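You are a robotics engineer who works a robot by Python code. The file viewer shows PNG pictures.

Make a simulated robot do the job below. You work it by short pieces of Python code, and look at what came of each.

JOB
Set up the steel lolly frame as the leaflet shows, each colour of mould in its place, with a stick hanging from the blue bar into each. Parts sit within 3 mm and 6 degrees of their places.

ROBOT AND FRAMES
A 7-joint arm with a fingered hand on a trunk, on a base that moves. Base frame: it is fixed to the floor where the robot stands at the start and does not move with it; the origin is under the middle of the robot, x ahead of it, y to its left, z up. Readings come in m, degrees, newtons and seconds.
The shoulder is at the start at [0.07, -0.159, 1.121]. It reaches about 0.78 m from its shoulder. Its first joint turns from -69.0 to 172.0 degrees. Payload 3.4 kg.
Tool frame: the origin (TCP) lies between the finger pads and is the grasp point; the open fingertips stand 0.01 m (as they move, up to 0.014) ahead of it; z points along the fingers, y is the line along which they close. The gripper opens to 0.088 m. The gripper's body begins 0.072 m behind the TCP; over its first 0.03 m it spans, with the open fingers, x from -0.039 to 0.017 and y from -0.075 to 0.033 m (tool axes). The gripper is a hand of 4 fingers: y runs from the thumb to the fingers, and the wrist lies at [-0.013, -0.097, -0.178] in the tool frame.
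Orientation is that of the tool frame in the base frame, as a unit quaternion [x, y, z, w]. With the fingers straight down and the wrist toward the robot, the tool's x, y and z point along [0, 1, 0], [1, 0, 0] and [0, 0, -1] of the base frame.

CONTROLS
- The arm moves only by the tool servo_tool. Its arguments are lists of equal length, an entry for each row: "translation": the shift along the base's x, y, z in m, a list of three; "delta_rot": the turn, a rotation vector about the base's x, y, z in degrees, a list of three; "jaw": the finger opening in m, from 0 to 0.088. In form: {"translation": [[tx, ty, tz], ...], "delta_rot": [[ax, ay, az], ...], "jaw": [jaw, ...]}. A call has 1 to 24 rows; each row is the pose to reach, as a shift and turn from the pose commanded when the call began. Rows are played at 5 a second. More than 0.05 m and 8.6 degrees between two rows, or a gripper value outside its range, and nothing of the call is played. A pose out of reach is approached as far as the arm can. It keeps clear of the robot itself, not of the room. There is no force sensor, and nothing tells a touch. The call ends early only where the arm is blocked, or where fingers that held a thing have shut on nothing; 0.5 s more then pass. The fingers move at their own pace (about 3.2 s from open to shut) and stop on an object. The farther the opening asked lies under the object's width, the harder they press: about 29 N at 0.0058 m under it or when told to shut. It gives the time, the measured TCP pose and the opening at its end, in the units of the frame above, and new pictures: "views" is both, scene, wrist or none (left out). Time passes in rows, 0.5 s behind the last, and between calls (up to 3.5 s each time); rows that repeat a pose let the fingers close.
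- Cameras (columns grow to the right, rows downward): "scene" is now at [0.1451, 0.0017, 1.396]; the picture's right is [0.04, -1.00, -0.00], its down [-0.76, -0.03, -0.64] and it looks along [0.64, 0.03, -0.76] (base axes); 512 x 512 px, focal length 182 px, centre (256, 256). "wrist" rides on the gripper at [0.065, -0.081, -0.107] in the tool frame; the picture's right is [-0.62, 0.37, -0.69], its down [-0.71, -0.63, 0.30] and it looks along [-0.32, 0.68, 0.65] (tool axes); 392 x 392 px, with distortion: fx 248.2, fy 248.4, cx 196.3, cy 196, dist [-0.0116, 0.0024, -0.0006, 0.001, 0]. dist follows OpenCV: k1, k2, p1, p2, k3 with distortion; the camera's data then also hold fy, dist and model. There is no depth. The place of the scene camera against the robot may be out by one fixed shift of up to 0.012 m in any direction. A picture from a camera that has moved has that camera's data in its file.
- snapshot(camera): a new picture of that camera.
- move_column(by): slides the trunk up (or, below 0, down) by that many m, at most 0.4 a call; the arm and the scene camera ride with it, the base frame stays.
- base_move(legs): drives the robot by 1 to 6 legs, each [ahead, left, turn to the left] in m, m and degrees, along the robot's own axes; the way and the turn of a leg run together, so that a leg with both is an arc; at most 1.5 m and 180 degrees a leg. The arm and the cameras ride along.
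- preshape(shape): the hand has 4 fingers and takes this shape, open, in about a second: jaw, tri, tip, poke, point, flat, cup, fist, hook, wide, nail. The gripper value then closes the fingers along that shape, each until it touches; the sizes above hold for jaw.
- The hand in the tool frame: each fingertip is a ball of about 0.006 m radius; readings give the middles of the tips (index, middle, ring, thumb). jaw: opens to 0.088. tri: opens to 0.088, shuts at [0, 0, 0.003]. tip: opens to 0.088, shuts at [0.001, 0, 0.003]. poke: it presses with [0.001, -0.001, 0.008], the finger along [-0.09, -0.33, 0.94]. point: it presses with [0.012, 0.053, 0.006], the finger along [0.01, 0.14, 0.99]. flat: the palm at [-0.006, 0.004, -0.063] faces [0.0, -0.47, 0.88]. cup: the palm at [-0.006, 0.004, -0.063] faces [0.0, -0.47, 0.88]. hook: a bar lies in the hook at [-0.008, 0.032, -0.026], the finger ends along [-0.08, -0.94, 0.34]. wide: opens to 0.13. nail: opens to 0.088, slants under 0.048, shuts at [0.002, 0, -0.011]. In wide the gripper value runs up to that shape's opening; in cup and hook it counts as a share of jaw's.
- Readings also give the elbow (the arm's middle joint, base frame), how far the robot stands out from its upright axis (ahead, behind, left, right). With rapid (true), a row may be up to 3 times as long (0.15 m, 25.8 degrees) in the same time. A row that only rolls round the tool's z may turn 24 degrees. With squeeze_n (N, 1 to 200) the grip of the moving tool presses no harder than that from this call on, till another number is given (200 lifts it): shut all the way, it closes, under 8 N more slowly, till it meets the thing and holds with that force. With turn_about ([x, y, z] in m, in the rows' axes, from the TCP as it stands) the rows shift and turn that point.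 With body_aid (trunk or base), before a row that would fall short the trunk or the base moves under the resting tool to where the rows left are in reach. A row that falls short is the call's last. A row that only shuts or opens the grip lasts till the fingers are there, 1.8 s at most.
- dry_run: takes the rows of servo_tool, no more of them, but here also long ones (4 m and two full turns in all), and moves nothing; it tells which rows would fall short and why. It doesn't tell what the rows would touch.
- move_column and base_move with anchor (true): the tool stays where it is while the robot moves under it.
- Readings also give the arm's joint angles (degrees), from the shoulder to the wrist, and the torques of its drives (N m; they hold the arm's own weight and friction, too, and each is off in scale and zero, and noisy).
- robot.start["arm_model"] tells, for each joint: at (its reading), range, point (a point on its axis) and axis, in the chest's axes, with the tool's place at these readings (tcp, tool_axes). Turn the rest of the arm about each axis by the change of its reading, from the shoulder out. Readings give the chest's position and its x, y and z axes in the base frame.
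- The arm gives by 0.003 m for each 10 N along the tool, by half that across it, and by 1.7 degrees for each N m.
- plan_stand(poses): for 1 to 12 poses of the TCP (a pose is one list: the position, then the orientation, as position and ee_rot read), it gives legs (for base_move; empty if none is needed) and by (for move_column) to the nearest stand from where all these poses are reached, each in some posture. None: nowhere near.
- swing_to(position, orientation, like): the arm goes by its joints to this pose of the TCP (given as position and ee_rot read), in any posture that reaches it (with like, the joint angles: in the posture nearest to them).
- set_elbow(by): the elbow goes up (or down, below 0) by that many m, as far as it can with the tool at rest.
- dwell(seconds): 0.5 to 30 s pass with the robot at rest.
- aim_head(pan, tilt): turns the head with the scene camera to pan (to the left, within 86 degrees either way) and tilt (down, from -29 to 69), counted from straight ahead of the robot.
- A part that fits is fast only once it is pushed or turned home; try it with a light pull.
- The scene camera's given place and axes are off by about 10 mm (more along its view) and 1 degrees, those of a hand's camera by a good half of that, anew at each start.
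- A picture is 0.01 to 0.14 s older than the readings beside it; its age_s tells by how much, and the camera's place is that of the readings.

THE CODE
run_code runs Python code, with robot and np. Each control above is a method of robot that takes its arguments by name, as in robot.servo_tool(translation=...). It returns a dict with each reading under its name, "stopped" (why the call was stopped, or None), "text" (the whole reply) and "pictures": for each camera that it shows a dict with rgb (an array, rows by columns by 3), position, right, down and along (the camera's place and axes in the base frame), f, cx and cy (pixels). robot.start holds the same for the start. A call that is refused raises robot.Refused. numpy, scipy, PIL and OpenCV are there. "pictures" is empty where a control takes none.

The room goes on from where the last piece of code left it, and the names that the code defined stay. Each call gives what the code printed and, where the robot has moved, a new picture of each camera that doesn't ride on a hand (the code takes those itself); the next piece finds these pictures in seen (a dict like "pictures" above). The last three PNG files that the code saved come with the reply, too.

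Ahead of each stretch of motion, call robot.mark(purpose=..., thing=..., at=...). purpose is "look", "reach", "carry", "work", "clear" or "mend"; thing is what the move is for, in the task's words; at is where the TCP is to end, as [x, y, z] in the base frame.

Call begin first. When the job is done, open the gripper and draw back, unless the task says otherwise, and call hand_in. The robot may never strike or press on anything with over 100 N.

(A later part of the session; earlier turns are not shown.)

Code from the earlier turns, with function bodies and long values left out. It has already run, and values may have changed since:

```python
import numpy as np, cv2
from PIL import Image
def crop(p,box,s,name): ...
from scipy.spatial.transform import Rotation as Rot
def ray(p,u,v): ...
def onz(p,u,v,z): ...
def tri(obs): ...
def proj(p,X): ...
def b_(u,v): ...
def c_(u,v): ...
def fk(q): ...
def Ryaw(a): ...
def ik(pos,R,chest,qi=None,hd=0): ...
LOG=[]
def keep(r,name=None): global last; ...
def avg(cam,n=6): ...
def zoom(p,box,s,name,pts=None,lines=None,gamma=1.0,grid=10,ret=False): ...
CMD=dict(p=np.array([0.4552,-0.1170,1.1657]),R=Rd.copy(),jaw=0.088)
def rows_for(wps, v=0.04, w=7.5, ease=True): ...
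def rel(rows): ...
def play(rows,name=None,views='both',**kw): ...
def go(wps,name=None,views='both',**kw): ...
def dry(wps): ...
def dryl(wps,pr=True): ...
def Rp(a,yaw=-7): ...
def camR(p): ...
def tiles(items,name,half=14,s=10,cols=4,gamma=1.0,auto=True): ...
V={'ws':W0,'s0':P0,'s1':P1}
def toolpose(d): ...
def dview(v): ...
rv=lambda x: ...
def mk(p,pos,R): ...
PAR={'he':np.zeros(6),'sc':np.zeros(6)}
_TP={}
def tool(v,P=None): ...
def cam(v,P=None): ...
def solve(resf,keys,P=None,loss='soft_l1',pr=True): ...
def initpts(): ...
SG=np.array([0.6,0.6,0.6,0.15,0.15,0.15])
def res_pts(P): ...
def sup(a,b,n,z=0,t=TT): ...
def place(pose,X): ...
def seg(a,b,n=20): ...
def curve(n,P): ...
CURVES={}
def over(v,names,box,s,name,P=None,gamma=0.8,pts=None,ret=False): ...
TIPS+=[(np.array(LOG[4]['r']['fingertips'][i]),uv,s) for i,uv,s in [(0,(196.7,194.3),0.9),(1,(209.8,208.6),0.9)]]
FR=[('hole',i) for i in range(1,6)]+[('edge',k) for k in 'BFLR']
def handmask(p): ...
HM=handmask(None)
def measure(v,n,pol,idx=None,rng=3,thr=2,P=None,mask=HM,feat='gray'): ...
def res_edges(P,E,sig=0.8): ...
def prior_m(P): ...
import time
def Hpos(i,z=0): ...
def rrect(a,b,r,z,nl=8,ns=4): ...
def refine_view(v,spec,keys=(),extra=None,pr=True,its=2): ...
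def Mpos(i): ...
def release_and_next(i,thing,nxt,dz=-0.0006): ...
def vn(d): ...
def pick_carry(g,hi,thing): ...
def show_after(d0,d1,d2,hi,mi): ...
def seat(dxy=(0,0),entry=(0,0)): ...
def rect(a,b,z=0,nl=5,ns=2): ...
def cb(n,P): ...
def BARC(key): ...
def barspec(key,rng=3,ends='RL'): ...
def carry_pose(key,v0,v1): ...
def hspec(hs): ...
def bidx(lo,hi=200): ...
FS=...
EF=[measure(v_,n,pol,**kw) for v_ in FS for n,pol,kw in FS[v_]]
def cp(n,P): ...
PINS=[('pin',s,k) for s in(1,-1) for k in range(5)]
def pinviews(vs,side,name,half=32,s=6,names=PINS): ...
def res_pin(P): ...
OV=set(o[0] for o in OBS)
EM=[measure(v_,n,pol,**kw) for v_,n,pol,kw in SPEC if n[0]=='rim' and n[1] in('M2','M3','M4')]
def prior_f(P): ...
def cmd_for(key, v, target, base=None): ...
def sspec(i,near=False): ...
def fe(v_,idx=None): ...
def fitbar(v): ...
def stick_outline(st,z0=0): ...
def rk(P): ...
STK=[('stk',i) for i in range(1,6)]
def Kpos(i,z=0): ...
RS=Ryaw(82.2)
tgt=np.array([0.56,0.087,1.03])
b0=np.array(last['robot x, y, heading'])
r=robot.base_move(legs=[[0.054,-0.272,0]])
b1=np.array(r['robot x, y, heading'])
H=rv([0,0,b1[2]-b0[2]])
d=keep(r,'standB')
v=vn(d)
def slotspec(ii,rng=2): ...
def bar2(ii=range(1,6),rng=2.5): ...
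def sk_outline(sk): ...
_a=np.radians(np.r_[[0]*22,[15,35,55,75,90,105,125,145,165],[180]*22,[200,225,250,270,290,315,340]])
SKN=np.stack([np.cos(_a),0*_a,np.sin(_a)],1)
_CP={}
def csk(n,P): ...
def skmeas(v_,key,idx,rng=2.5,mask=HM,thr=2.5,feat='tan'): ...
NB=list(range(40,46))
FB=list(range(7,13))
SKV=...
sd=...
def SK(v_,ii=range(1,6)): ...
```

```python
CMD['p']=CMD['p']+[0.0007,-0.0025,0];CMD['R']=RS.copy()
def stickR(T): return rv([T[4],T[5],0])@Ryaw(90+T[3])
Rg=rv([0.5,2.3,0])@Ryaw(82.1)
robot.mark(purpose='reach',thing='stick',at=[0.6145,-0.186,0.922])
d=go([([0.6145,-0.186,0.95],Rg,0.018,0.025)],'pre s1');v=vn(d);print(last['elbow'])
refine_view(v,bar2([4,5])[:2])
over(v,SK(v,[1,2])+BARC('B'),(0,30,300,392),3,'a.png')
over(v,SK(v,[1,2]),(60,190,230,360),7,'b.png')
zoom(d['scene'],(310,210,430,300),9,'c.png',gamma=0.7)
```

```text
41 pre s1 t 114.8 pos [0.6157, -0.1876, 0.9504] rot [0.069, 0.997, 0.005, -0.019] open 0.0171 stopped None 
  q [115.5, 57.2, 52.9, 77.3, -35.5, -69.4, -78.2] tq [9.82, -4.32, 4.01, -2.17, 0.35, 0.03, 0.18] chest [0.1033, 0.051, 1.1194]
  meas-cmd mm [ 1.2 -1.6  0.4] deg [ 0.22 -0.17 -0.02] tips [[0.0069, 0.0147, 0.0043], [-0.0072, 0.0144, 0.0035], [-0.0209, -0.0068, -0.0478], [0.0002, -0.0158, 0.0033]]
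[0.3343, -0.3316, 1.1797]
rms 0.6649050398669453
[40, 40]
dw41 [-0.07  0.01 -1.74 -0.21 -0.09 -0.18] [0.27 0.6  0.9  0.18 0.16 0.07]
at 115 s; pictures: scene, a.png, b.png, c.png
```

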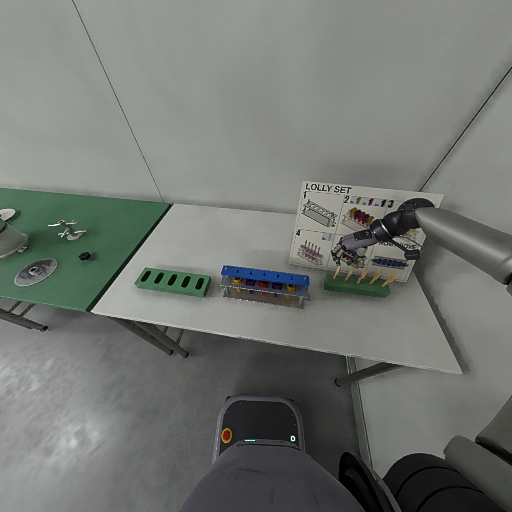

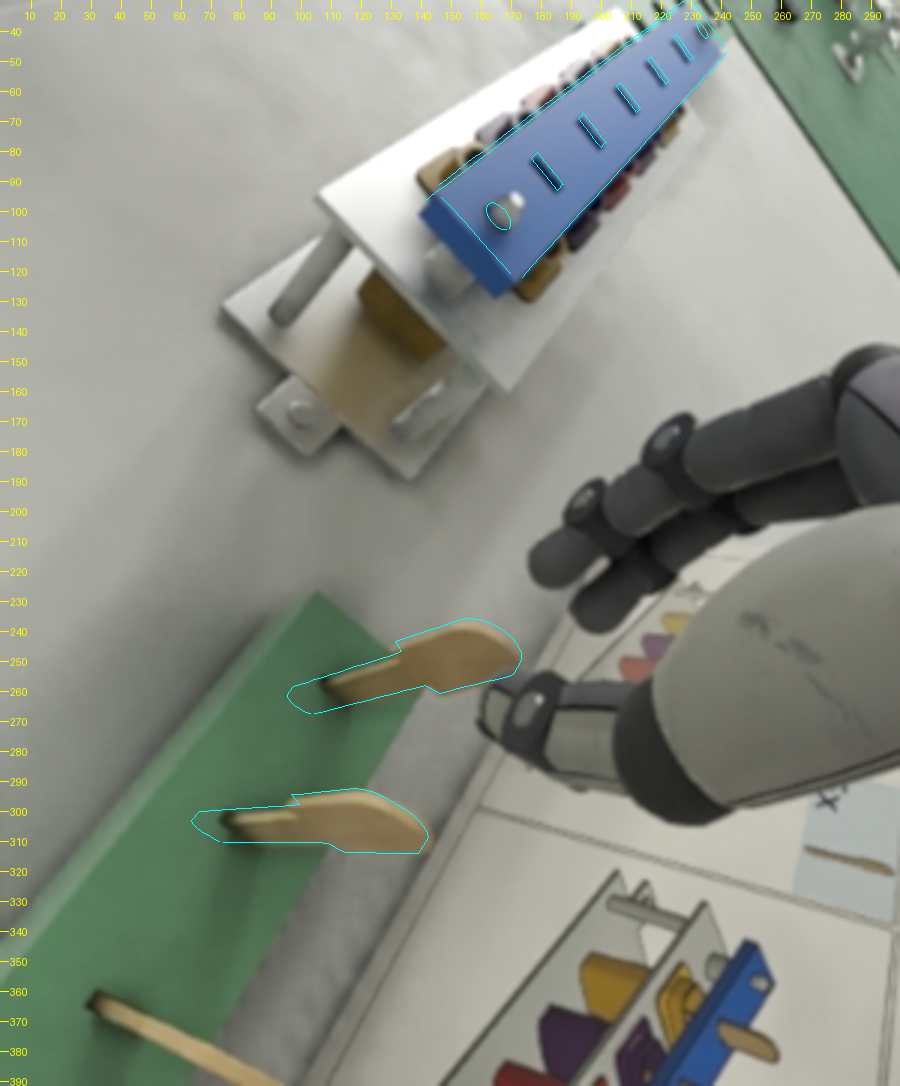

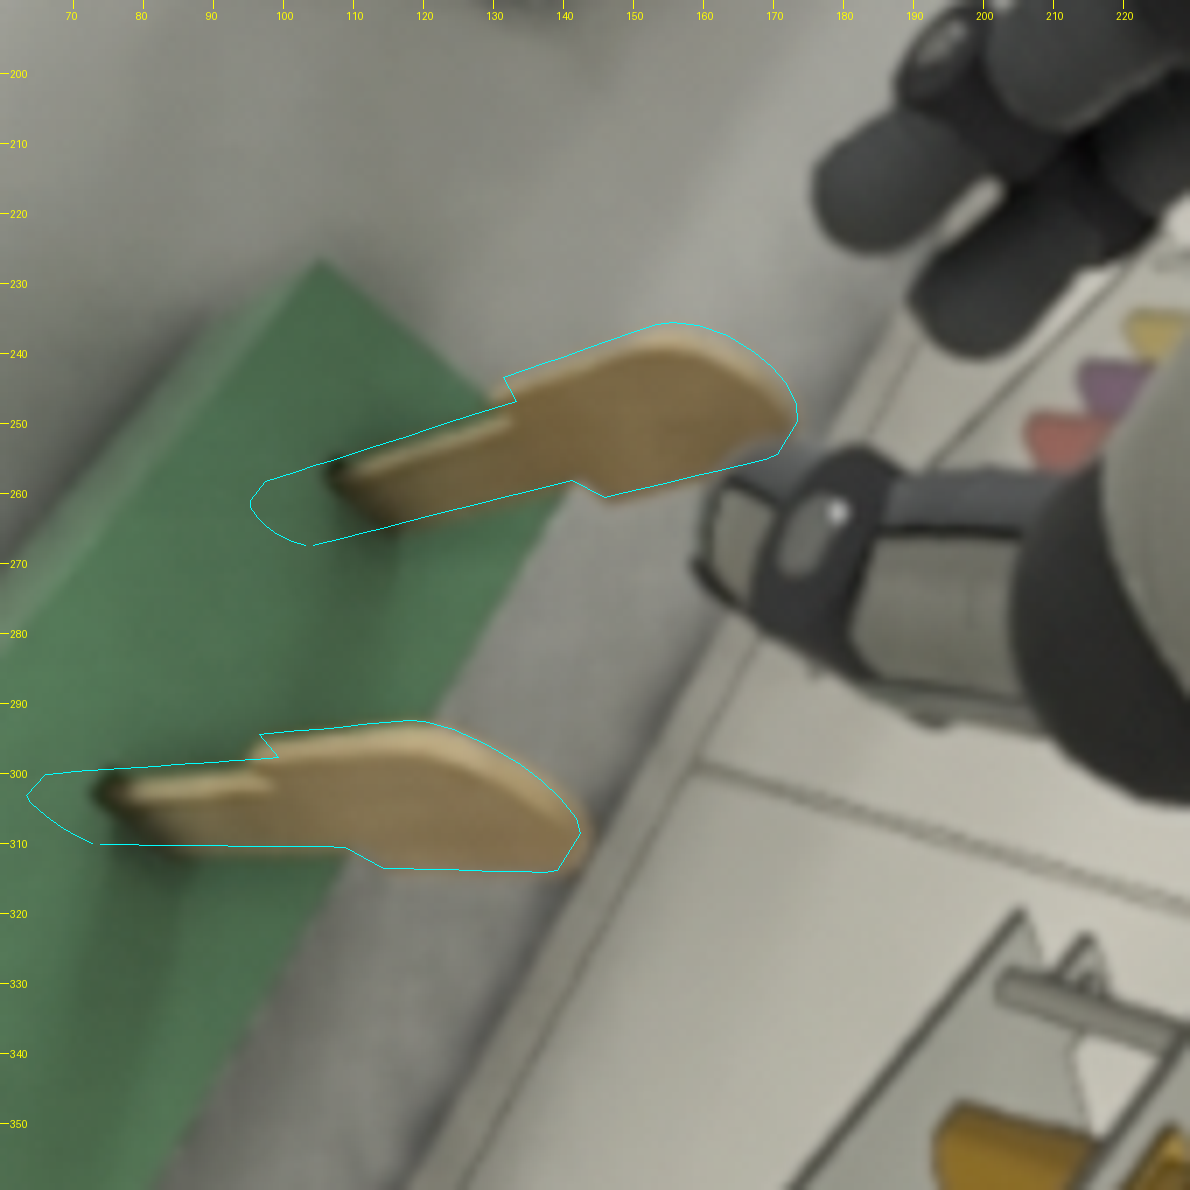

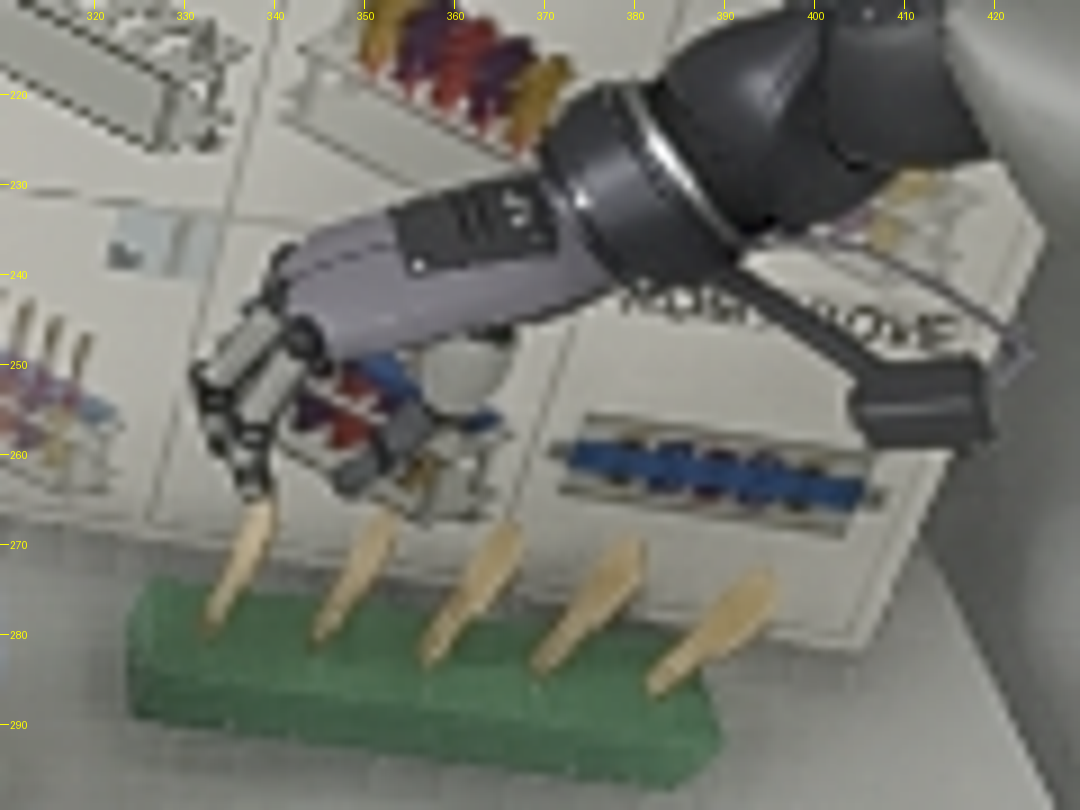

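```python
_cb=cb
def cb2(n,P):
    a,b,t,hy,hr=P['Bd']
    if n[2]=='Bb': return place(P[n[1]],seg([a,-b+3,-t],[a,b-3,-t],40))
    if n[2]=='Rb': return place(P[n[1]],seg([-a+3,-b,-t],[a-3,-b,-t],8))
    return _cb(n,P)
CURVES['bar']=cb2
def bar3(v_,ii=(),rng=2.5,mask=HM):
    B=PAR['B'];c=rv([0,0,B[3]]).T@(cam(v_)['position']*1000-B[:3])
    ks=['B' if c[0]<16 else 'Bb','F' if c[0]>-16 else 'Fb','L','R' if c[1]>-135 else 'Rb']
    return [(('bar','B',k),-1,dict(feat='blue',thr=5,rng=rng,mask=mask)) for k in ks]+[(n,pol,dict(kw,mask=mask)) for n,pol,kw in slotspec(ii)]
TIPS+=[(np.array(LOG[41]['r']['fingertips'][i]),uv,s) for i,uv,s in [(0,(184.2,217.3),0.9),(1,(198.5,232.2),0.9)]]
TIPS+=[(np.array(LOG[30]['r']['fingertips'][i]),uv,s) for i,uv,s in [(0,(194.2,198.3),0.9),(1,(208.3,213.7),0.9)]]
TIPS+=[(np.array(LOG[9]['r']['fingertips'][i]),uv,s) for i,uv,s in [(0,(195.8,194.3),0.9),(1,(210,209),0.9)]]
for v_ in('w38','w39','w40','w41','ws','w35'): PAR['d'+v_]=np.zeros(6)
SKV={1:{'w38':range(7,46),'w40':range(7,46),'w41':list(range(7,17))+list(range(24,46))},2:{'w38':list(range(22,32))+NB,'w40':range(7,46),'w41':range(7,46),'w7':list(range(16,38))},3:{'w38':list(range(22,31)),'w7':list(range(7,33))+NB},4:{'w38':list(range(22,31)),'w7':list(range(21,33))+NB+FB,'w1':range(7,46)},5:{'w7':list(range(18,46))+FB,'w1':range(7,46)}}
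PAR['sk'][4]=3;PAR['K'][1]-=1.2
for i in range(1,6): PAR['T%d'%i][1]-=0.7
def pk(P):
    r=[]
    for i in range(1,6):
        T=P['T%d'%i];r+=[(T[2]-P['T1'][2])/0.2,(T[3]-P['K'][3])/2,T[4]/2,T[5]/2]+list((place(T,np.array([0,0,-88]))-place(P['K'],np.array([0,(3-i)*40.05,0])))[:2]*1000/0.4)
    return np.r_[r,(P['sk'][2:4]-[38,105])/0.1,(P['K'][2]-854.3)]
t0=time.time()
NV=['w38','w39','w40','w41']
for it in range(2):
    EK=[skmeas(v_,'T%d'%i,idx,rng=2.5,mask=None if v_=='w41' else HM) for i in SKV for v_,idx in SKV[i].items()]
    EB=[measure(v_,n,pol,**kw) for v_,ii in (('w38',[]),('w39',[1,2,3,4]),('w40',[4,5]),('w41',[5])) for n,pol,kw in bar3(v_,ii)+([(('edge','B'),1,dict(rng=1.8))] if v_ in('w38','w39') else [])]
    keys=['F','Fd','hole','pn','he','sc','rim','M2','M3','M4','B','Bd','slot','sk','K']+['T%d'%i for i in range(1,6)]+[k for k in PAR if k[0]=='X']+['d'+v_ for v_ in set(FS)|OV|set(NV)]
    sd=solve(lambda P:np.r_[res_edges(P,EF+EM+EB)*1,res_edges(P,EK,1.2),res_pts(P),res_pin(P),prior_f(P),pk(P),np.concatenate([P['d'+v_]/SG/(1.5 if v_ in('w40','w41') else 1) for v_ in list(FS)+NV if v_ not in OV]),P['B'][4:]/0.05,(P['B'][:2]-P['F'][:2])/0.3,(P['B'][3]-P['F'][3])/0.2,(P['Bd']-[16,135,8.5,121.1,4.4])/0.5],keys)
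for k in ['F','Fd','he','sc','B','Bd','slot','sk','K']+['T%d'%i for i in range(1,6)]+['d'+v_ for v_ in NV]: print(k,PAR[k].round(2),sd[k].round(2))
print(time.time()-t0)
p_,R_=tool('w41');print(p_-CMD['p'],'stick top in tool',R_.T@(PAR['T1'][:3]/1000-p_))
print([(proj(cam('t3'),X)[0]-uv).round(1).tolist() for X,uv,s in TIPS])
over('w41',SK('w41',[1,2,3]),(20,190,230,392),6,'b.png')
```

```text
rms 0.3827948687010257
rms 0.3802706903226965
F [580.27  51.5  894.11  -7.21] [0.4  0.32 0.52 0.09]
Fd [ 42.06  40.05 135.96] [0.08 0.21 0.24]
he [-3.18  1.74  0.1  -0.26  0.13  0.95] [0.39 0.51 0.5  0.1  0.09 0.09]
sc [-9.41 -3.39 15.1   0.17  0.09  0.4 ] [2.58 3.26 2.09 0.31 0.26 0.2 ]
B [580.3   51.49 923.52  -7.1   -0.02   0.01] [0.4  0.35 0.57 0.1  0.05 0.05]
Bd [ 16.38 135.37   8.93 121.1    4.4 ] [0.07 0.35 0.32 0.5  0.5 ]
slot [6.25 2.69] [0.15 0.09]
sk [  5.01   8.46  38.   105.     2.53] [0.21 0.19 0.1  0.1  0.45]
K [ 601.37 -264.43  854.3    -7.62] [0.72 0.79 1.   0.4 ]
T1 [ 615.37 -185.71  930.84   -7.5     0.52    2.3 ] [0.61 0.59 0.73 1.52 0.44 0.48]
T2 [ 610.12 -225.66  930.84   -7.7     0.52    2.19] [0.64 0.62 0.73 1.33 0.34 0.46]
T3 [ 604.97 -264.52  930.85   -8.26    0.08    2.25] [0.89 1.44 0.75 1.99 0.91 0.57]
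T4 [ 599.85 -305.03  930.86   -7.96    0.58    2.42] [0.93 1.6  0.75 1.96 0.99 0.58]
T5 [ 586.88 -344.49  930.84   -7.63    0.41   -2.42] [0.96 2.03 0.75 1.99 1.26 0.63]
dw38 [-0.2   0.05  0.07  0.05 -0.   -0.05] [0.31 0.53 0.44 0.11 0.13 0.08]
dw39 [-0.29 -0.06  0.36  0.08  0.02 -0.09] [0.41 0.51 0.46 0.14 0.13 0.11]
dw40 [-0.23  1.17 -0.77  0.04 -0.06 -0.04] [0.56 0.64 0.67 0.14 0.2  0.09]
dw41 [ 0.1  -0.81 -0.9   0.   -0.09 -0.13] [0.49 0.66 0.55 0.13 0.21 0.09]
82.32483553886414
[ 0.0006 -0.0021 -0.0004] stick top in tool [-0.0006  0.0023  0.0188]
[[0.3, 0.2], [-0.7, -0.1], [-0.8, 1.5], [2.1, 2.4], [0.7, 1.2], [-0.3, -0.5], [-0.7, -0.4], [-0.1, -0.3], [0.2, 0.6], [0.2, -2.3], [-0.2, -1.2], [1.2, 1.0]]
at 115 s; pictures: b.png
```

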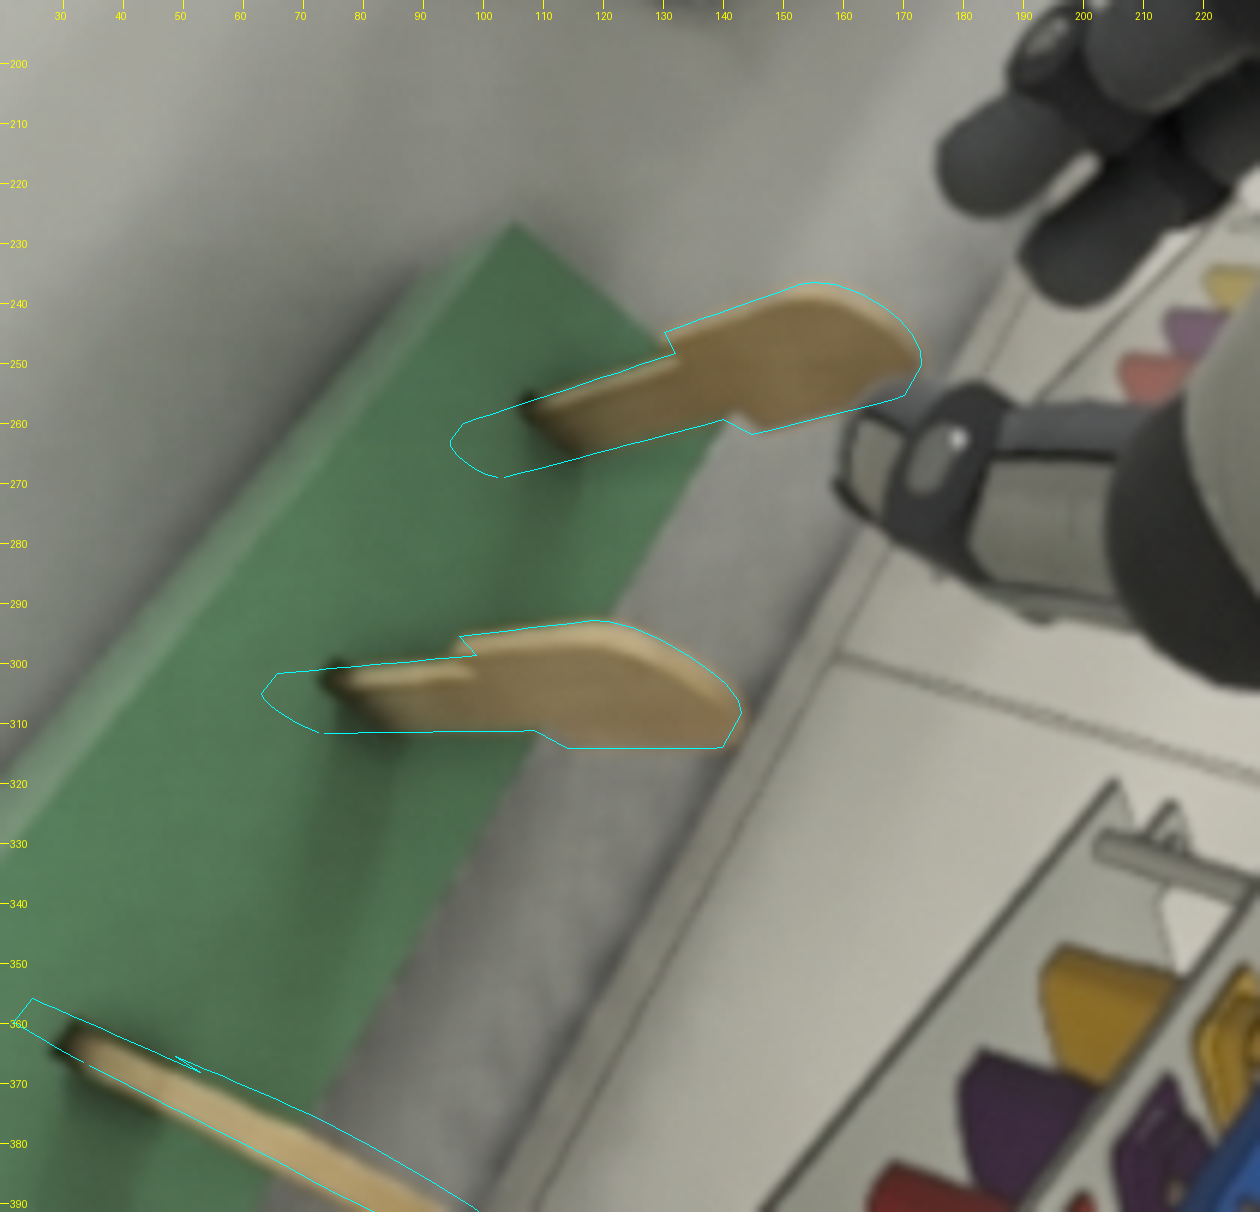

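```python
CMD['p']=CMD['p']+[0.0006,-0.0018,0];LOG[41]['cmd_true']=CMD['p'].copy()
def grip_stick(v,i):
    p_,R_=tool(v);e=R_.T@(PAR['T%d'%i][:3]/1000-p_)
    g=CMD['p']+R_@(e-[0,-0.0007,-0.009]);R=CMD['R'];mid=CMD['p']+R_@np.r_[e[:2]-[0,-0.0007],0.008]
    robot.mark(purpose='reach',thing='stick',at=list(g))
    d=play(rows_for([(mid,R,0.018,0.012),(g,R,0.018,0.01)])+[(g,R,0.018),(g,R,0.0)],'grip s%d'%i,squeeze_n=8)
    return d
d=grip_stick('w41',1);v=vn(d)
over(v,SK(v,[1,2]),(80,180,250,350),7,'a.png')
zoom(cam(v),(110,190,230,290),10,'b.png',gamma=0.6)
```

```text
42 grip s1 t 117.2 pos [0.6157, -0.1847, 0.9228] rot [0.07, 0.997, 0.005, -0.019] open 0.0 stopped None 
  q [112.4, 56.9, 52.2, 77.7, -35.1, -66.0, -80.1] tq [10.01, -3.7, 4.02, -2.42, 0.29, 0.03, 0.13] chest [0.1034, 0.0512, 1.1194]
  meas-cmd mm [ 0.6 -0.1  0.6] deg [ 0.22 -0.17 -0.14] tips [[0.0071, 0.0023, 0.0035], [-0.0079, 0.0053, 0.0025], [-0.0207, -0.0068, -0.0496], [0.0004, -0.0072, 0.0032]]
at 117 s; pictures: scene, a.png, b.png
```

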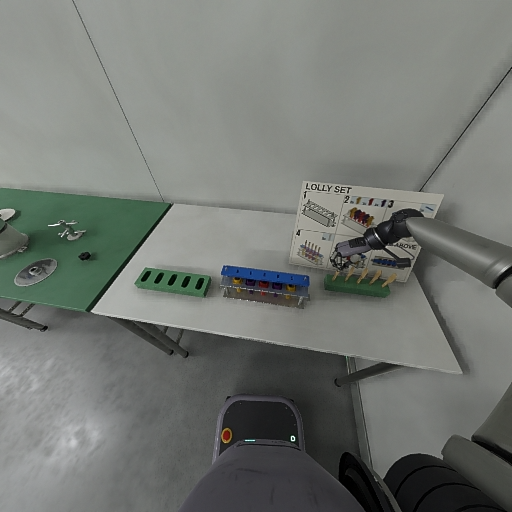

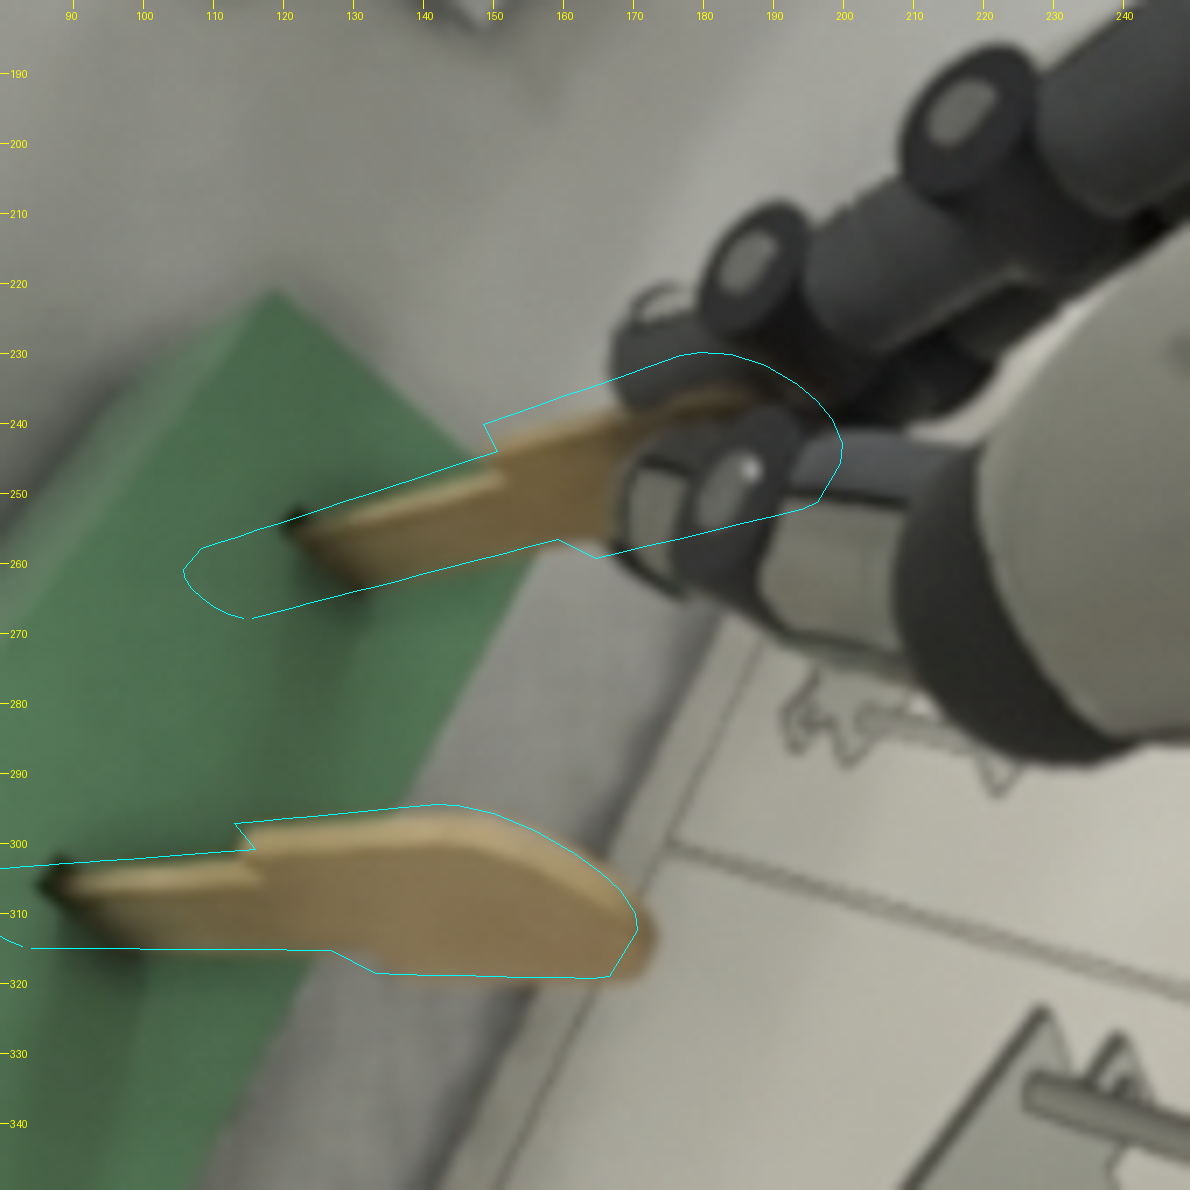

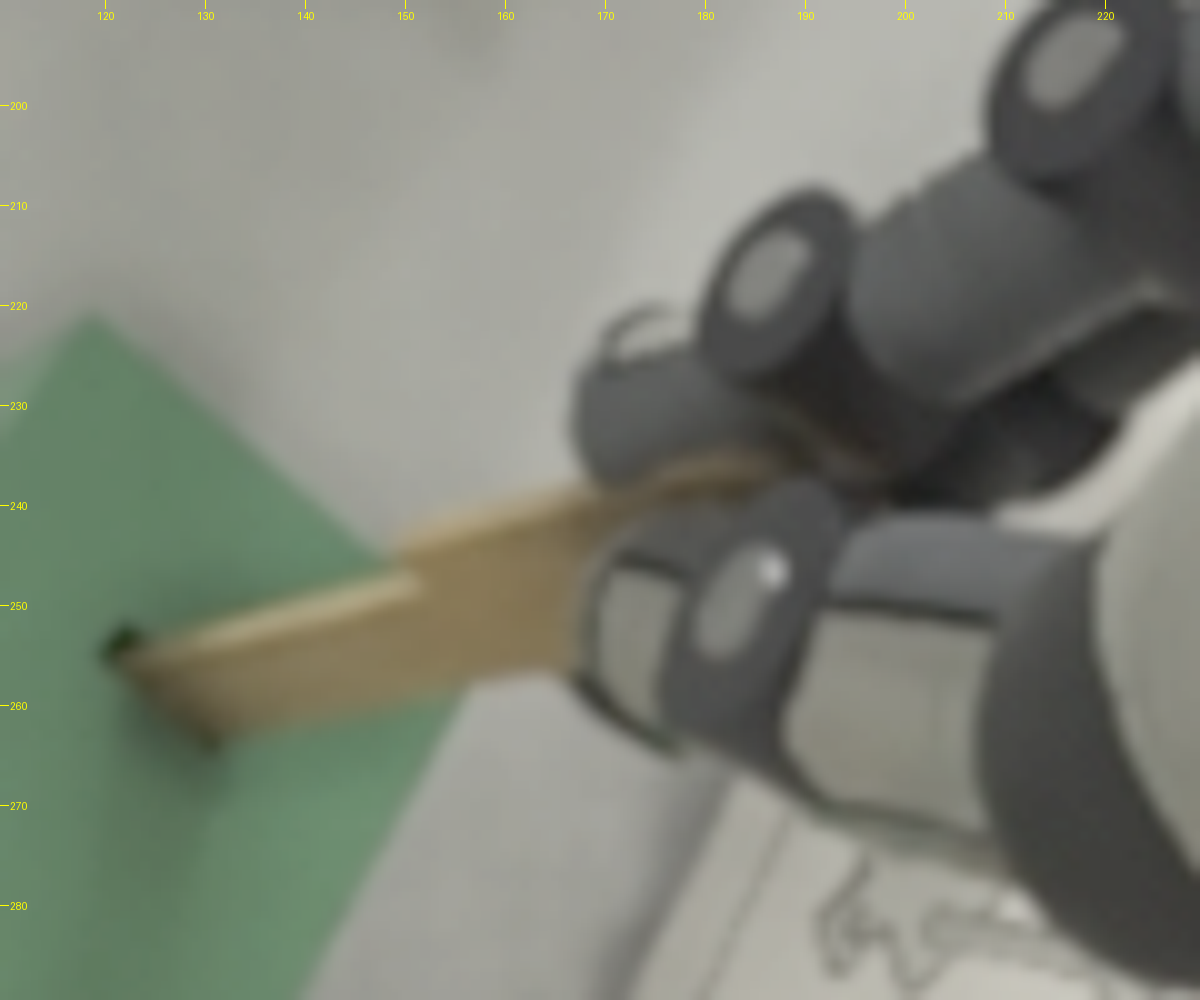

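```python
robot.mark(purpose='carry',thing='stick',at=list(Hpos(1,58)))
d=go([(CMD['p']+[0,0,0.016],None,None,0.008)],'lift s1 a');v=vn(d)
a=zoom(cam('w42'),(100,200,220,290),6,None,gamma=0.6,ret=True);b=zoom(cam(v),(100,200,220,290),6,None,gamma=0.6,ret=True)
def side(ims,name):
    o=Image.new('RGB',(sum(i.width+4 for i in ims),max(i.height for i in ims)));x=0
    for i in ims: o.paste(i,(x,0));x+=i.width+4
    o.save(name)
side([a,b],'a.png')
```

```text
43 lift s1 a t 118.6 pos [0.615, -0.1843, 0.9376] rot [0.07, 0.997, 0.005, -0.019] open 0.0 stopped None 
  q [114.5, 57.1, 52.1, 78.0, -35.2, -67.5, -78.8] tq [10.45, -3.8, 4.08, -2.12, 0.36, -0.06, 0.19] chest [0.1034, 0.0511, 1.1194]
  meas-cmd mm [-0.1  0.3 -0.6] deg [ 0.22 -0.17 -0.14] tips [[0.0071, 0.0023, 0.0035], [-0.0079, 0.0053, 0.0025], [-0.0202, -0.0034, -0.0551], [0.0004, -0.0072, 0.0032]]
at 119 s; pictures: scene, a.png
```

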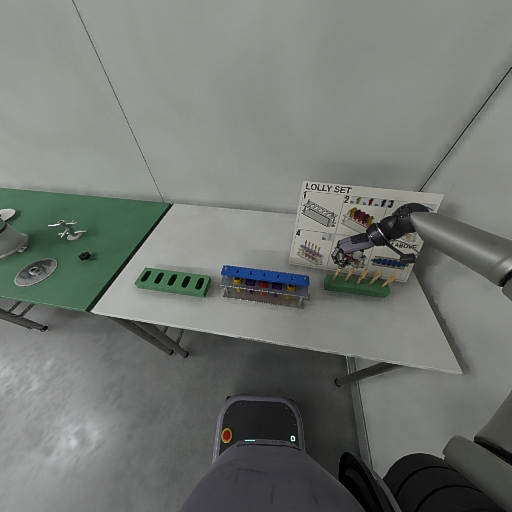

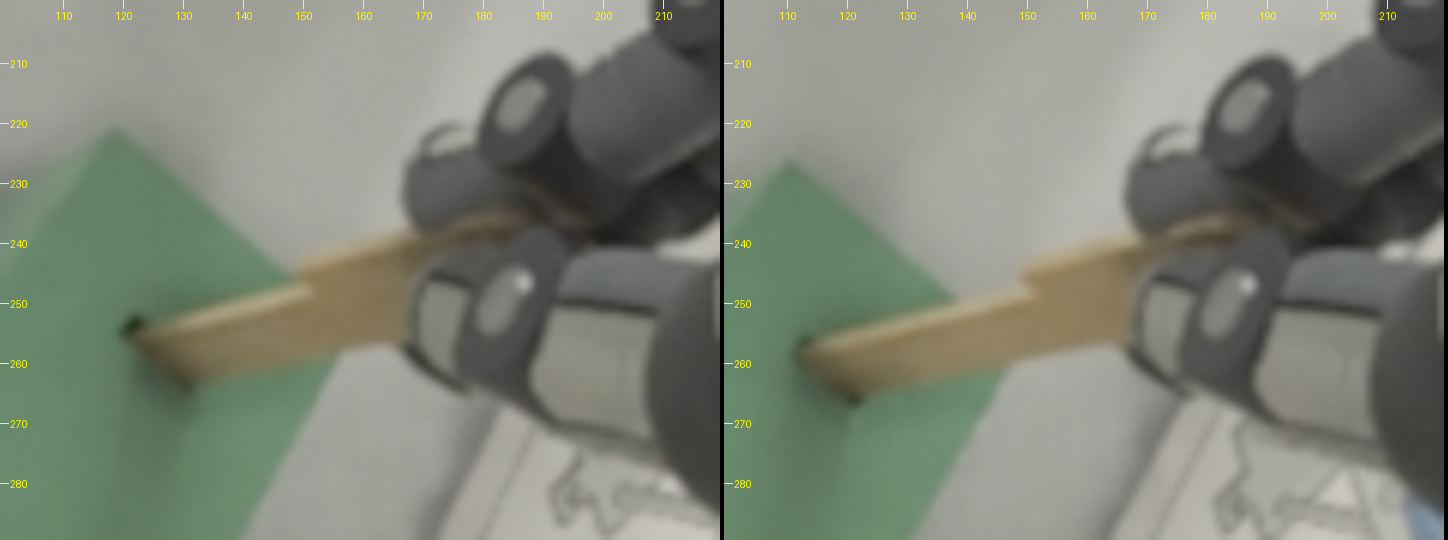

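```python
def Spos(i,z=0): return place(PAR['B'],np.array([0,(3-i)*PAR['Fd'][0],z]))
RS=Ryaw(82.85)
p=CMD['p'].copy();s=Spos(1)
Rh=Ryaw(82.85-8)
wp=[(p+[0,0,0.025],None,None,0.012),([p[0]-0.002,p[1]+0.015,1.015],RS,None,0.035),([p[0]-0.008,p[1]+0.065,1.05],RS,None,0.04),(s+[-0.004,-0.03,0.126],Rh,None,0.045),(s+[0,0,0.112],Rh,None,0.02)]
r=robot.dry_run(**rel(rows_for(wp)));assert r['text'].startswith('every'),r['text']
d=go(wp,'s1 above slot');v=vn(d);print(last['elbow'])
refine_view(v,bar3(v,[2]))
over(v,BARC('B'),(60,190,220,340),8,'a.png')
zoom(d['scene'],(205,220,285,300),12,'b.png',gamma=0.7)
```

```text
44 s1 above slot t 122.5 pos [0.5918, 0.1345, 1.0349] rot [0.131, 0.991, 0.002, 0.001] open 0.0 stopped None 
  q [127.7, 21.2, 57.4, 91.6, -36.6, -41.0, -29.5] tq [10.51, -0.06, 3.62, -3.46, 0.18, 0.47, 0.17] chest [0.1043, 0.0527, 1.1197]
  meas-cmd mm [ 1.1 -0.5 -0.6] deg [ 0.21 -0.14  0.09] tips [[0.0055, 0.0017, 0.003], [-0.0071, 0.0067, 0.0027], [-0.0221, -0.0028, -0.0563], [0.0004, -0.0072, 0.0032]]
[0.394, -0.1828, 1.2701]
rms 0.3933428465910118
[18, 21, 8, 0, 14]
dw44 [ 0.1  -0.05  1.16  0.05 -0.03 -0.02] [0.32 0.29 0.57 0.13 0.14 0.11]
at 122 s; pictures: scene, a.png, b.png
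```

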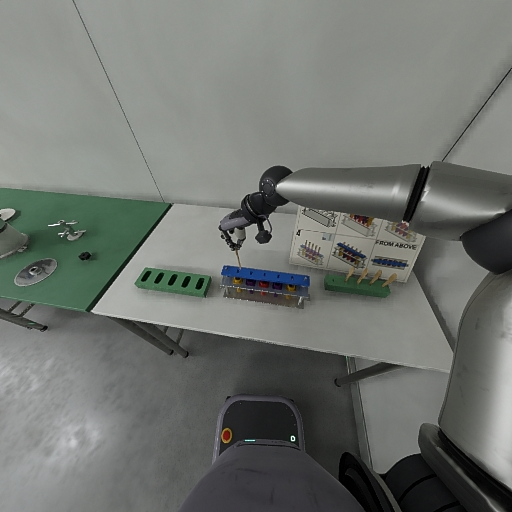

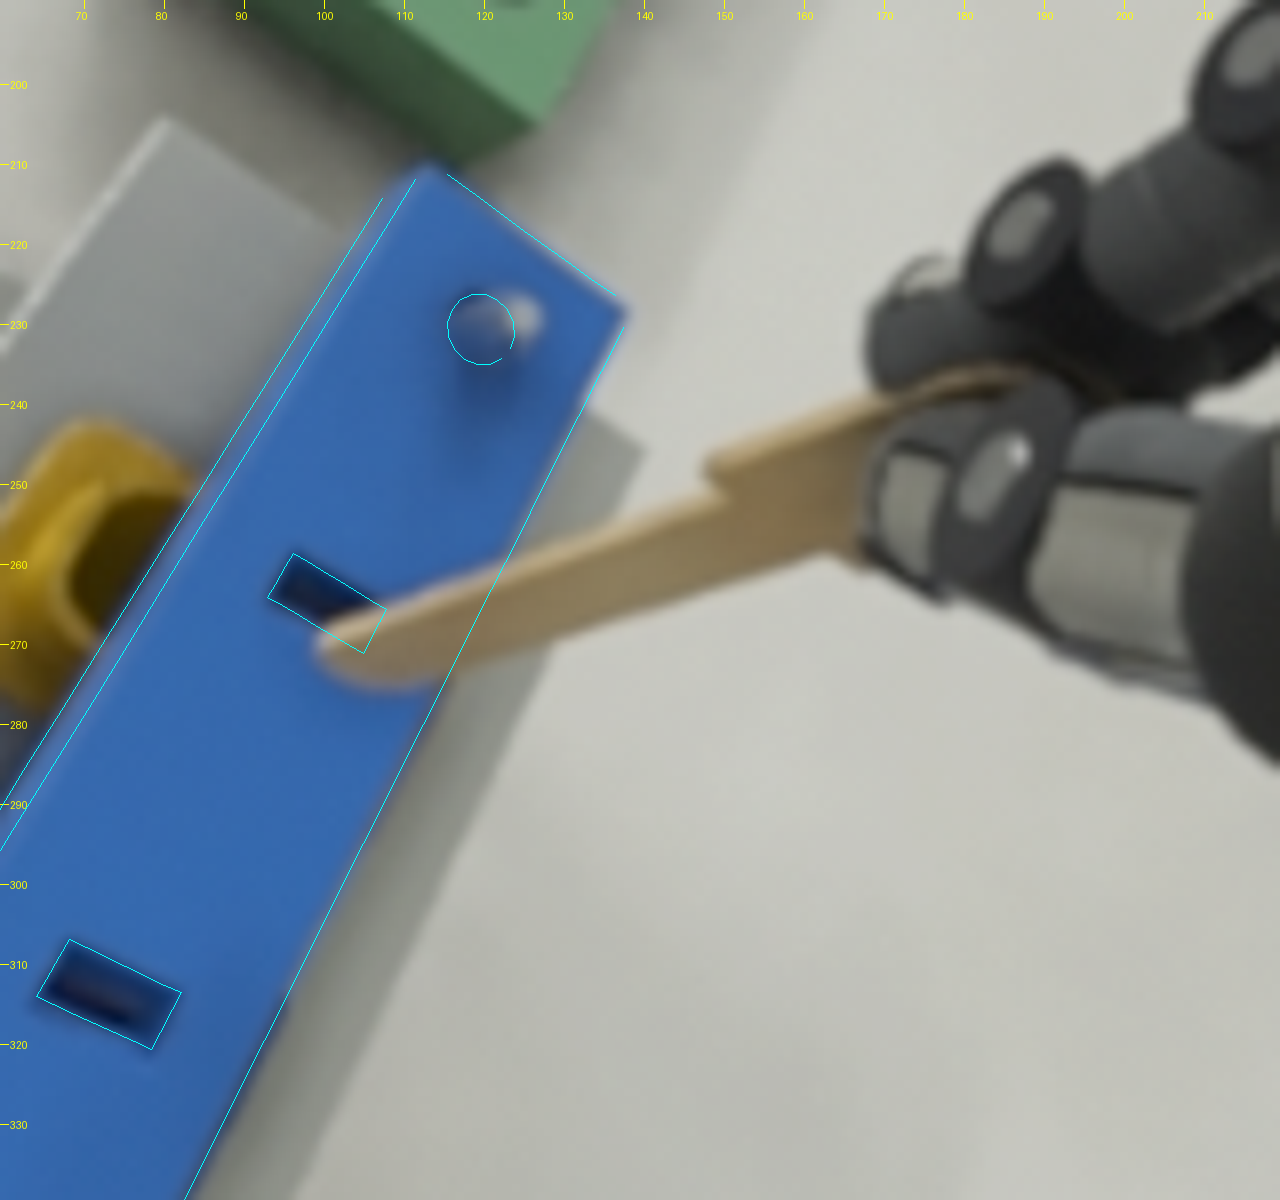

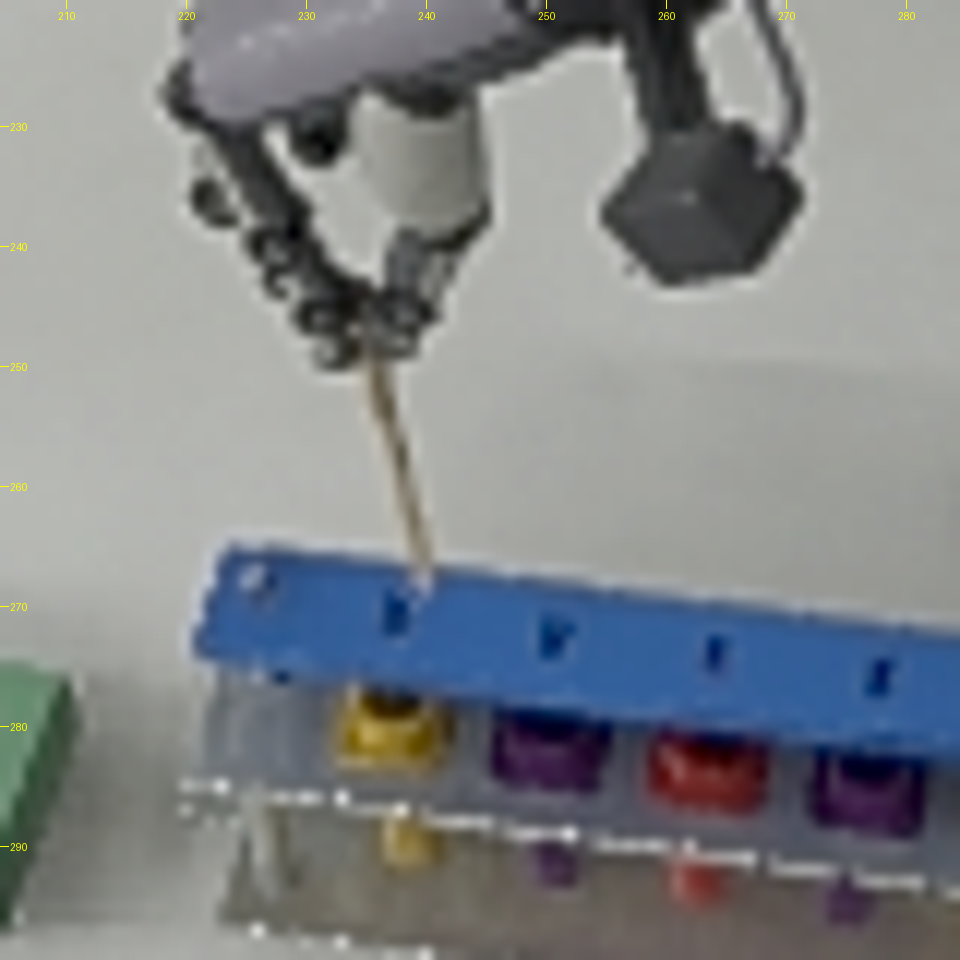

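```python
def regscene(d,free):
    s='s'+vn(d)[1:];V[s]=d['scene'];PAR['d'+s]=PAR.get('dsB',np.zeros(6)).copy()
    a=d['scene']['rgb'].astype(float);g=a[...,2]*0.3+a[...,1]*0.7
    for it in range(2):
        c=cam(s);ob=[]
        for i in free:
            u,w=proj(c,Spos(i,-0.5))[0]
            for k in range(3):
                U,W=np.meshgrid(np.arange(int(u)-4,int(u)+6),np.arange(int(w)-4,int(w)+6));m=(abs(U-u)<2.6)&(abs(W-w)<3.0)
                bg=np.median(g[W,U][(abs(U-u)>=2.6)&(abs(W-w)<2.5)]);wt=np.clip(bg-g[W,U],0,None)*m;u,w=(wt*U).sum()/wt.sum(),(wt*W).sum()/wt.sum()
            ob.append((Spos(i,-0.5),u,w))
        E=[measure(s,('bar','B',k),1,feat='r',thr=8,rng=2,mask=None) for k in('B','L','R')]
        def f(P):
            c=cam(s,P);return np.r_[res_edges(P,E,0.6),np.concatenate([(proj(c,X)[0]-[u,w])/0.3 for X,u,w in ob]+[[]]),P['d'+s]/SG/2]
        solve(f,['d'+s],pr=False)
    PAR['dsB']=PAR['d'+s].copy();print('scene reg',PAR['d'+s].round(2),[(proj(cam(s),X)[0]-[u,w]).round(1).tolist() for X,u,w in ob])
    return s
def scene_line(s,key):
    c=cam(s);a=c['rgb'].astype(float);T=PAR[key];L=PAR['sk'][3]
    uv=proj(c,place(T,seg([0,0,-30],[0,0,-L],30)));out=[]
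    for w in range(int(uv[0,1])+1,int(uv[-1,1])+1):
        u=np.interp(w,uv[:,1],uv[:,0])
        for k in range(3):
            U=np.arange(int(round(u))-4,int(round(u))+5);row=a[w,U];bg=np.median(row[[0,1,-2,-1]],0)
            if np.abs(row[0]-row[-1]).max()>18: u=None;break
            wt=(row[:,0]-bg[0]) if bg[2]-bg[0]>40 else (bg[2]-row[:,2])
            wt=np.clip(wt-4,0,None)*(abs(U-u)<3.2)
            if wt.sum()<25: u=None;break
            u=(wt*U).sum()/wt.sum()
        if u is not None: out.append((u,w))
    return np.array(out)
GI=list(range(0,13))+list(range(35,38))+list(range(40,60))
def fit_held(d,free,init=None,pts=(),fitL=False,idx=GI,tipinit=None):
    v=vn(d);s=regscene(d,free);p_,R_=tool(v);tips=np.array(d['r']['fingertips']);_CP.pop(v,None)
    yawt=np.degrees(np.arctan2(R_[1,1],R_[0,1]))-90;yf=np.degrees(np.arctan2(tips[1,1]-tips[0,1],0.014))
    if init is not None: PAR['G']=np.r_[(p_+R_@[0,-0.0015,-0.009])*1000,yawt+yf,init]
    def pr(P):
        T=P['G'];e=R_.T@(place(T,np.array([0,0,-12.]))-p_)*1000
        return np.r_[(e-[-0.3,-1.8,3])/[1.0,0.7,0.7],(T[3]-yawt-yf)/4,T[4:]/10]
    if tipinit is not None:
        solve(lambda P:np.r_[pr(P),proj(cam(v),place(P['G'],np.array([0,0,-P['sk'][3]])))[0]-tipinit],['G'],pr=False)
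    sk0=PAR['sk'].copy();cw=cam(v);cs=cam(s)
    for it in range(3):
        E=[skmeas(v,'G',idx,rng=3 if it==0 else 2,mask=None)];SL=scene_line(s,'G')
        def f(P):
            T=P['G'];uv=proj(cs,place(T,np.array([[0,0,-20.],[0,0,-100]])));t=(uv[1]-uv[0]);t/=np.linalg.norm(t)
            rs=((SL-uv[0])@[-t[1],t[0]])/0.4 if len(SL) else []
            wb,wh,hl,L,th=P['sk'];X={'no':[-wh,-th/2,-hl],'ni':[-wb,-th/2,-hl],'fi':[wb,-th/2,-hl],'fo':[wh,-th/2,-hl]}
            rp=np.concatenate([(proj(cw,place(T,np.array(X[k])))[0]-[u,w])/0.6 for k,u,w in pts]+[[]])
            return np.r_[res_edges(P,E,0.9),rs,rp,pr(P),(P['sk']-sk0)/[0.1,0.15,1,3,0.3]]
        sd=solve(f,['G']+(['sk'] if fitL else []),pr=it==2)
    T=PAR['G'];print('n',len(E[0][2]),len(SL),'G',T.round(2),sd['G'].round(2),'finger yaw',round(yf,1),'sk',PAR['sk'].round(2),'grip in tool',(R_.T@(place(T,np.array([0,0,-12.]))-p_)*1000).round(1))
    return v,s,SL
def tip(T=None): return place(PAR['G'] if T is None else T,np.array([0,0,-PAR['sk'][3]]))
def show_held(v,s,i):
    print('tip - slot (mm)',((tip()-Spos(i))*1000).round(2))
    u=int(proj(cam(s),Spos(i))[0,0])
    a=over(v,BARC('B')+[('sk','G',v)],(80,210,200,310),7,None,ret=True);b=over(s,[('bar','B',k) for k in'BFLR'],(u-22,232,u+22,290),12,None,ret=True,pts=np.array([tip(),place(PAR['G'],np.array([0,0,-40.])),place(PAR['G'],np.array([0,0,-70.]))]+[Spos(k) for k in range(1,6)]))
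    side([a,b],'a.png')
v,s,SL=fit_held(d,[2,3,4,5],init=[-3,0],pts=[('no',147.5,249.3),('ni',150.7,252.2),('fi',162.5,258.5),('fo',167,261.2)],fitL=True,tipinit=[101.5,272])
show_held(v,s,1)
```

```text
scene reg [ 0.1   0.08 -0.27 -0.03 -0.    0.01] [[0.2, 0.0], [0.2, -0.1], [0.1, 0.2], [0.0, 0.3]]
rms 0.5069738818005917
n 36 14 G [ 592.72  133.93 1045.74   -1.38   -4.07    1.51] [0.73 0.57 0.65 1.5  0.61 0.79] finger yaw 19.7 sk [  4.99   8.47  36.81 108.77   2.48] grip in tool [-1.4 -1.1  2.7]
tip - slot (mm) [-0.85 -8.76 13.8 ]
at 122 s; pictures: a.png
```

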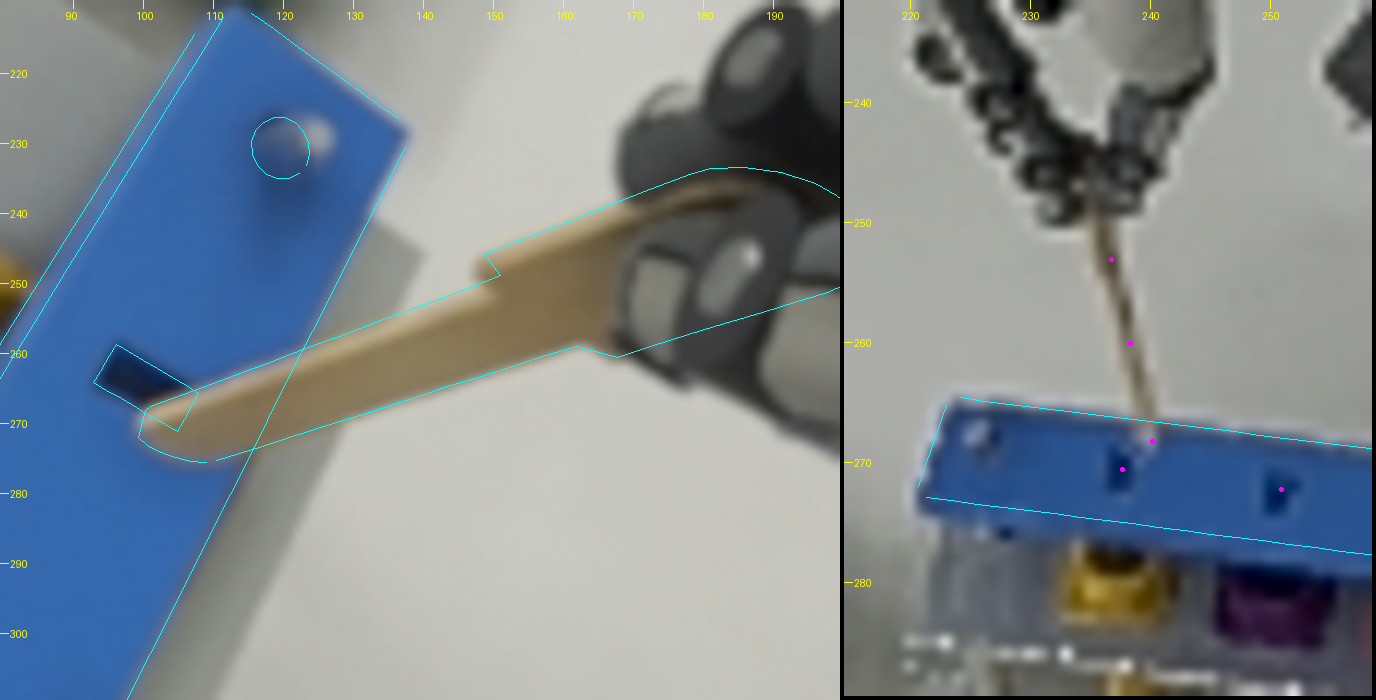

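```python
def aim(v,i,h): 
    s_=Spos(i,h+PAR['sk'][3])*1000
    return cmd_for('G',v,[s_[0],s_[1],s_[2],PAR['B'][3],0,0])
pT,RT=aim(v,1,3)
v0=v
d=go([(pT,RT,None,0.005)],'s1 at slot');v=vn(d)
refine_view(v,bar3(v,[2]));carry_pose('G',v0,v);print('pred',(tip()-Spos(1))*1000)
PTS=[('no',147.5,249.3),('ni',150.7,252.2),('fi',162.5,258.5),('fo',167,261.2)]
v,s,SL=fit_held(d,[2,3,4,5],pts=PTS)
show_held(v,s,1)
zoom(cam(v),(85,230,185,300),12,'b.png',gamma=0.7)
```

```text
45 s1 at slot t 123.8 pos [0.5912, 0.1366, 1.0266] rot [0.181, 0.983, 0.033, 0.009] open 0.0 stopped None 
  q [130.3, 22.3, 53.3, 97.9, -38.4, -30.7, -23.0] tq [10.72, -0.88, 3.47, -3.43, 0.14, 0.52, 0.22] chest [0.1043, 0.0528, 1.1197]
  meas-cmd mm [ 2.1 -0.2  1.6] deg [-0.37  0.21  0.  ] tips [[0.0055, 0.0017, 0.003], [-0.0071, 0.0067, 0.0027], [-0.0221, -0.0028, -0.0563], [0.0004, -0.0072, 0.0032]]
rms 0.3445916778963394
[17, 19, 8, 0, 14]
dw45 [-0.17 -0.58  0.63 -0.02  0.    0.  ] [0.31 0.28 0.47 0.13 0.14 0.11]
pred [-0.3549 -0.8233  3.9889]
scene reg [ 0.16  0.09 -0.19 -0.04  0.01  0.02] [[0.3, -0.1], [0.3, 0.1], [0.0, 0.2], [0.0, 0.3]]
rms 0.6485401843441594
n 35 15 G [ 591.45  135.32 1036.19   -6.72   -1.12    1.34] [0.58 0.38 0.55 1.33 0.28 0.46] finger yaw 19.7 sk [  4.99   8.47  36.81 108.77   2.48] grip in tool [-1.7 -0.6  2.8]
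tip - slot (mm) [-1.8  -1.78  3.99]
at 124 s; pictures: scene, a.png, b.png
```

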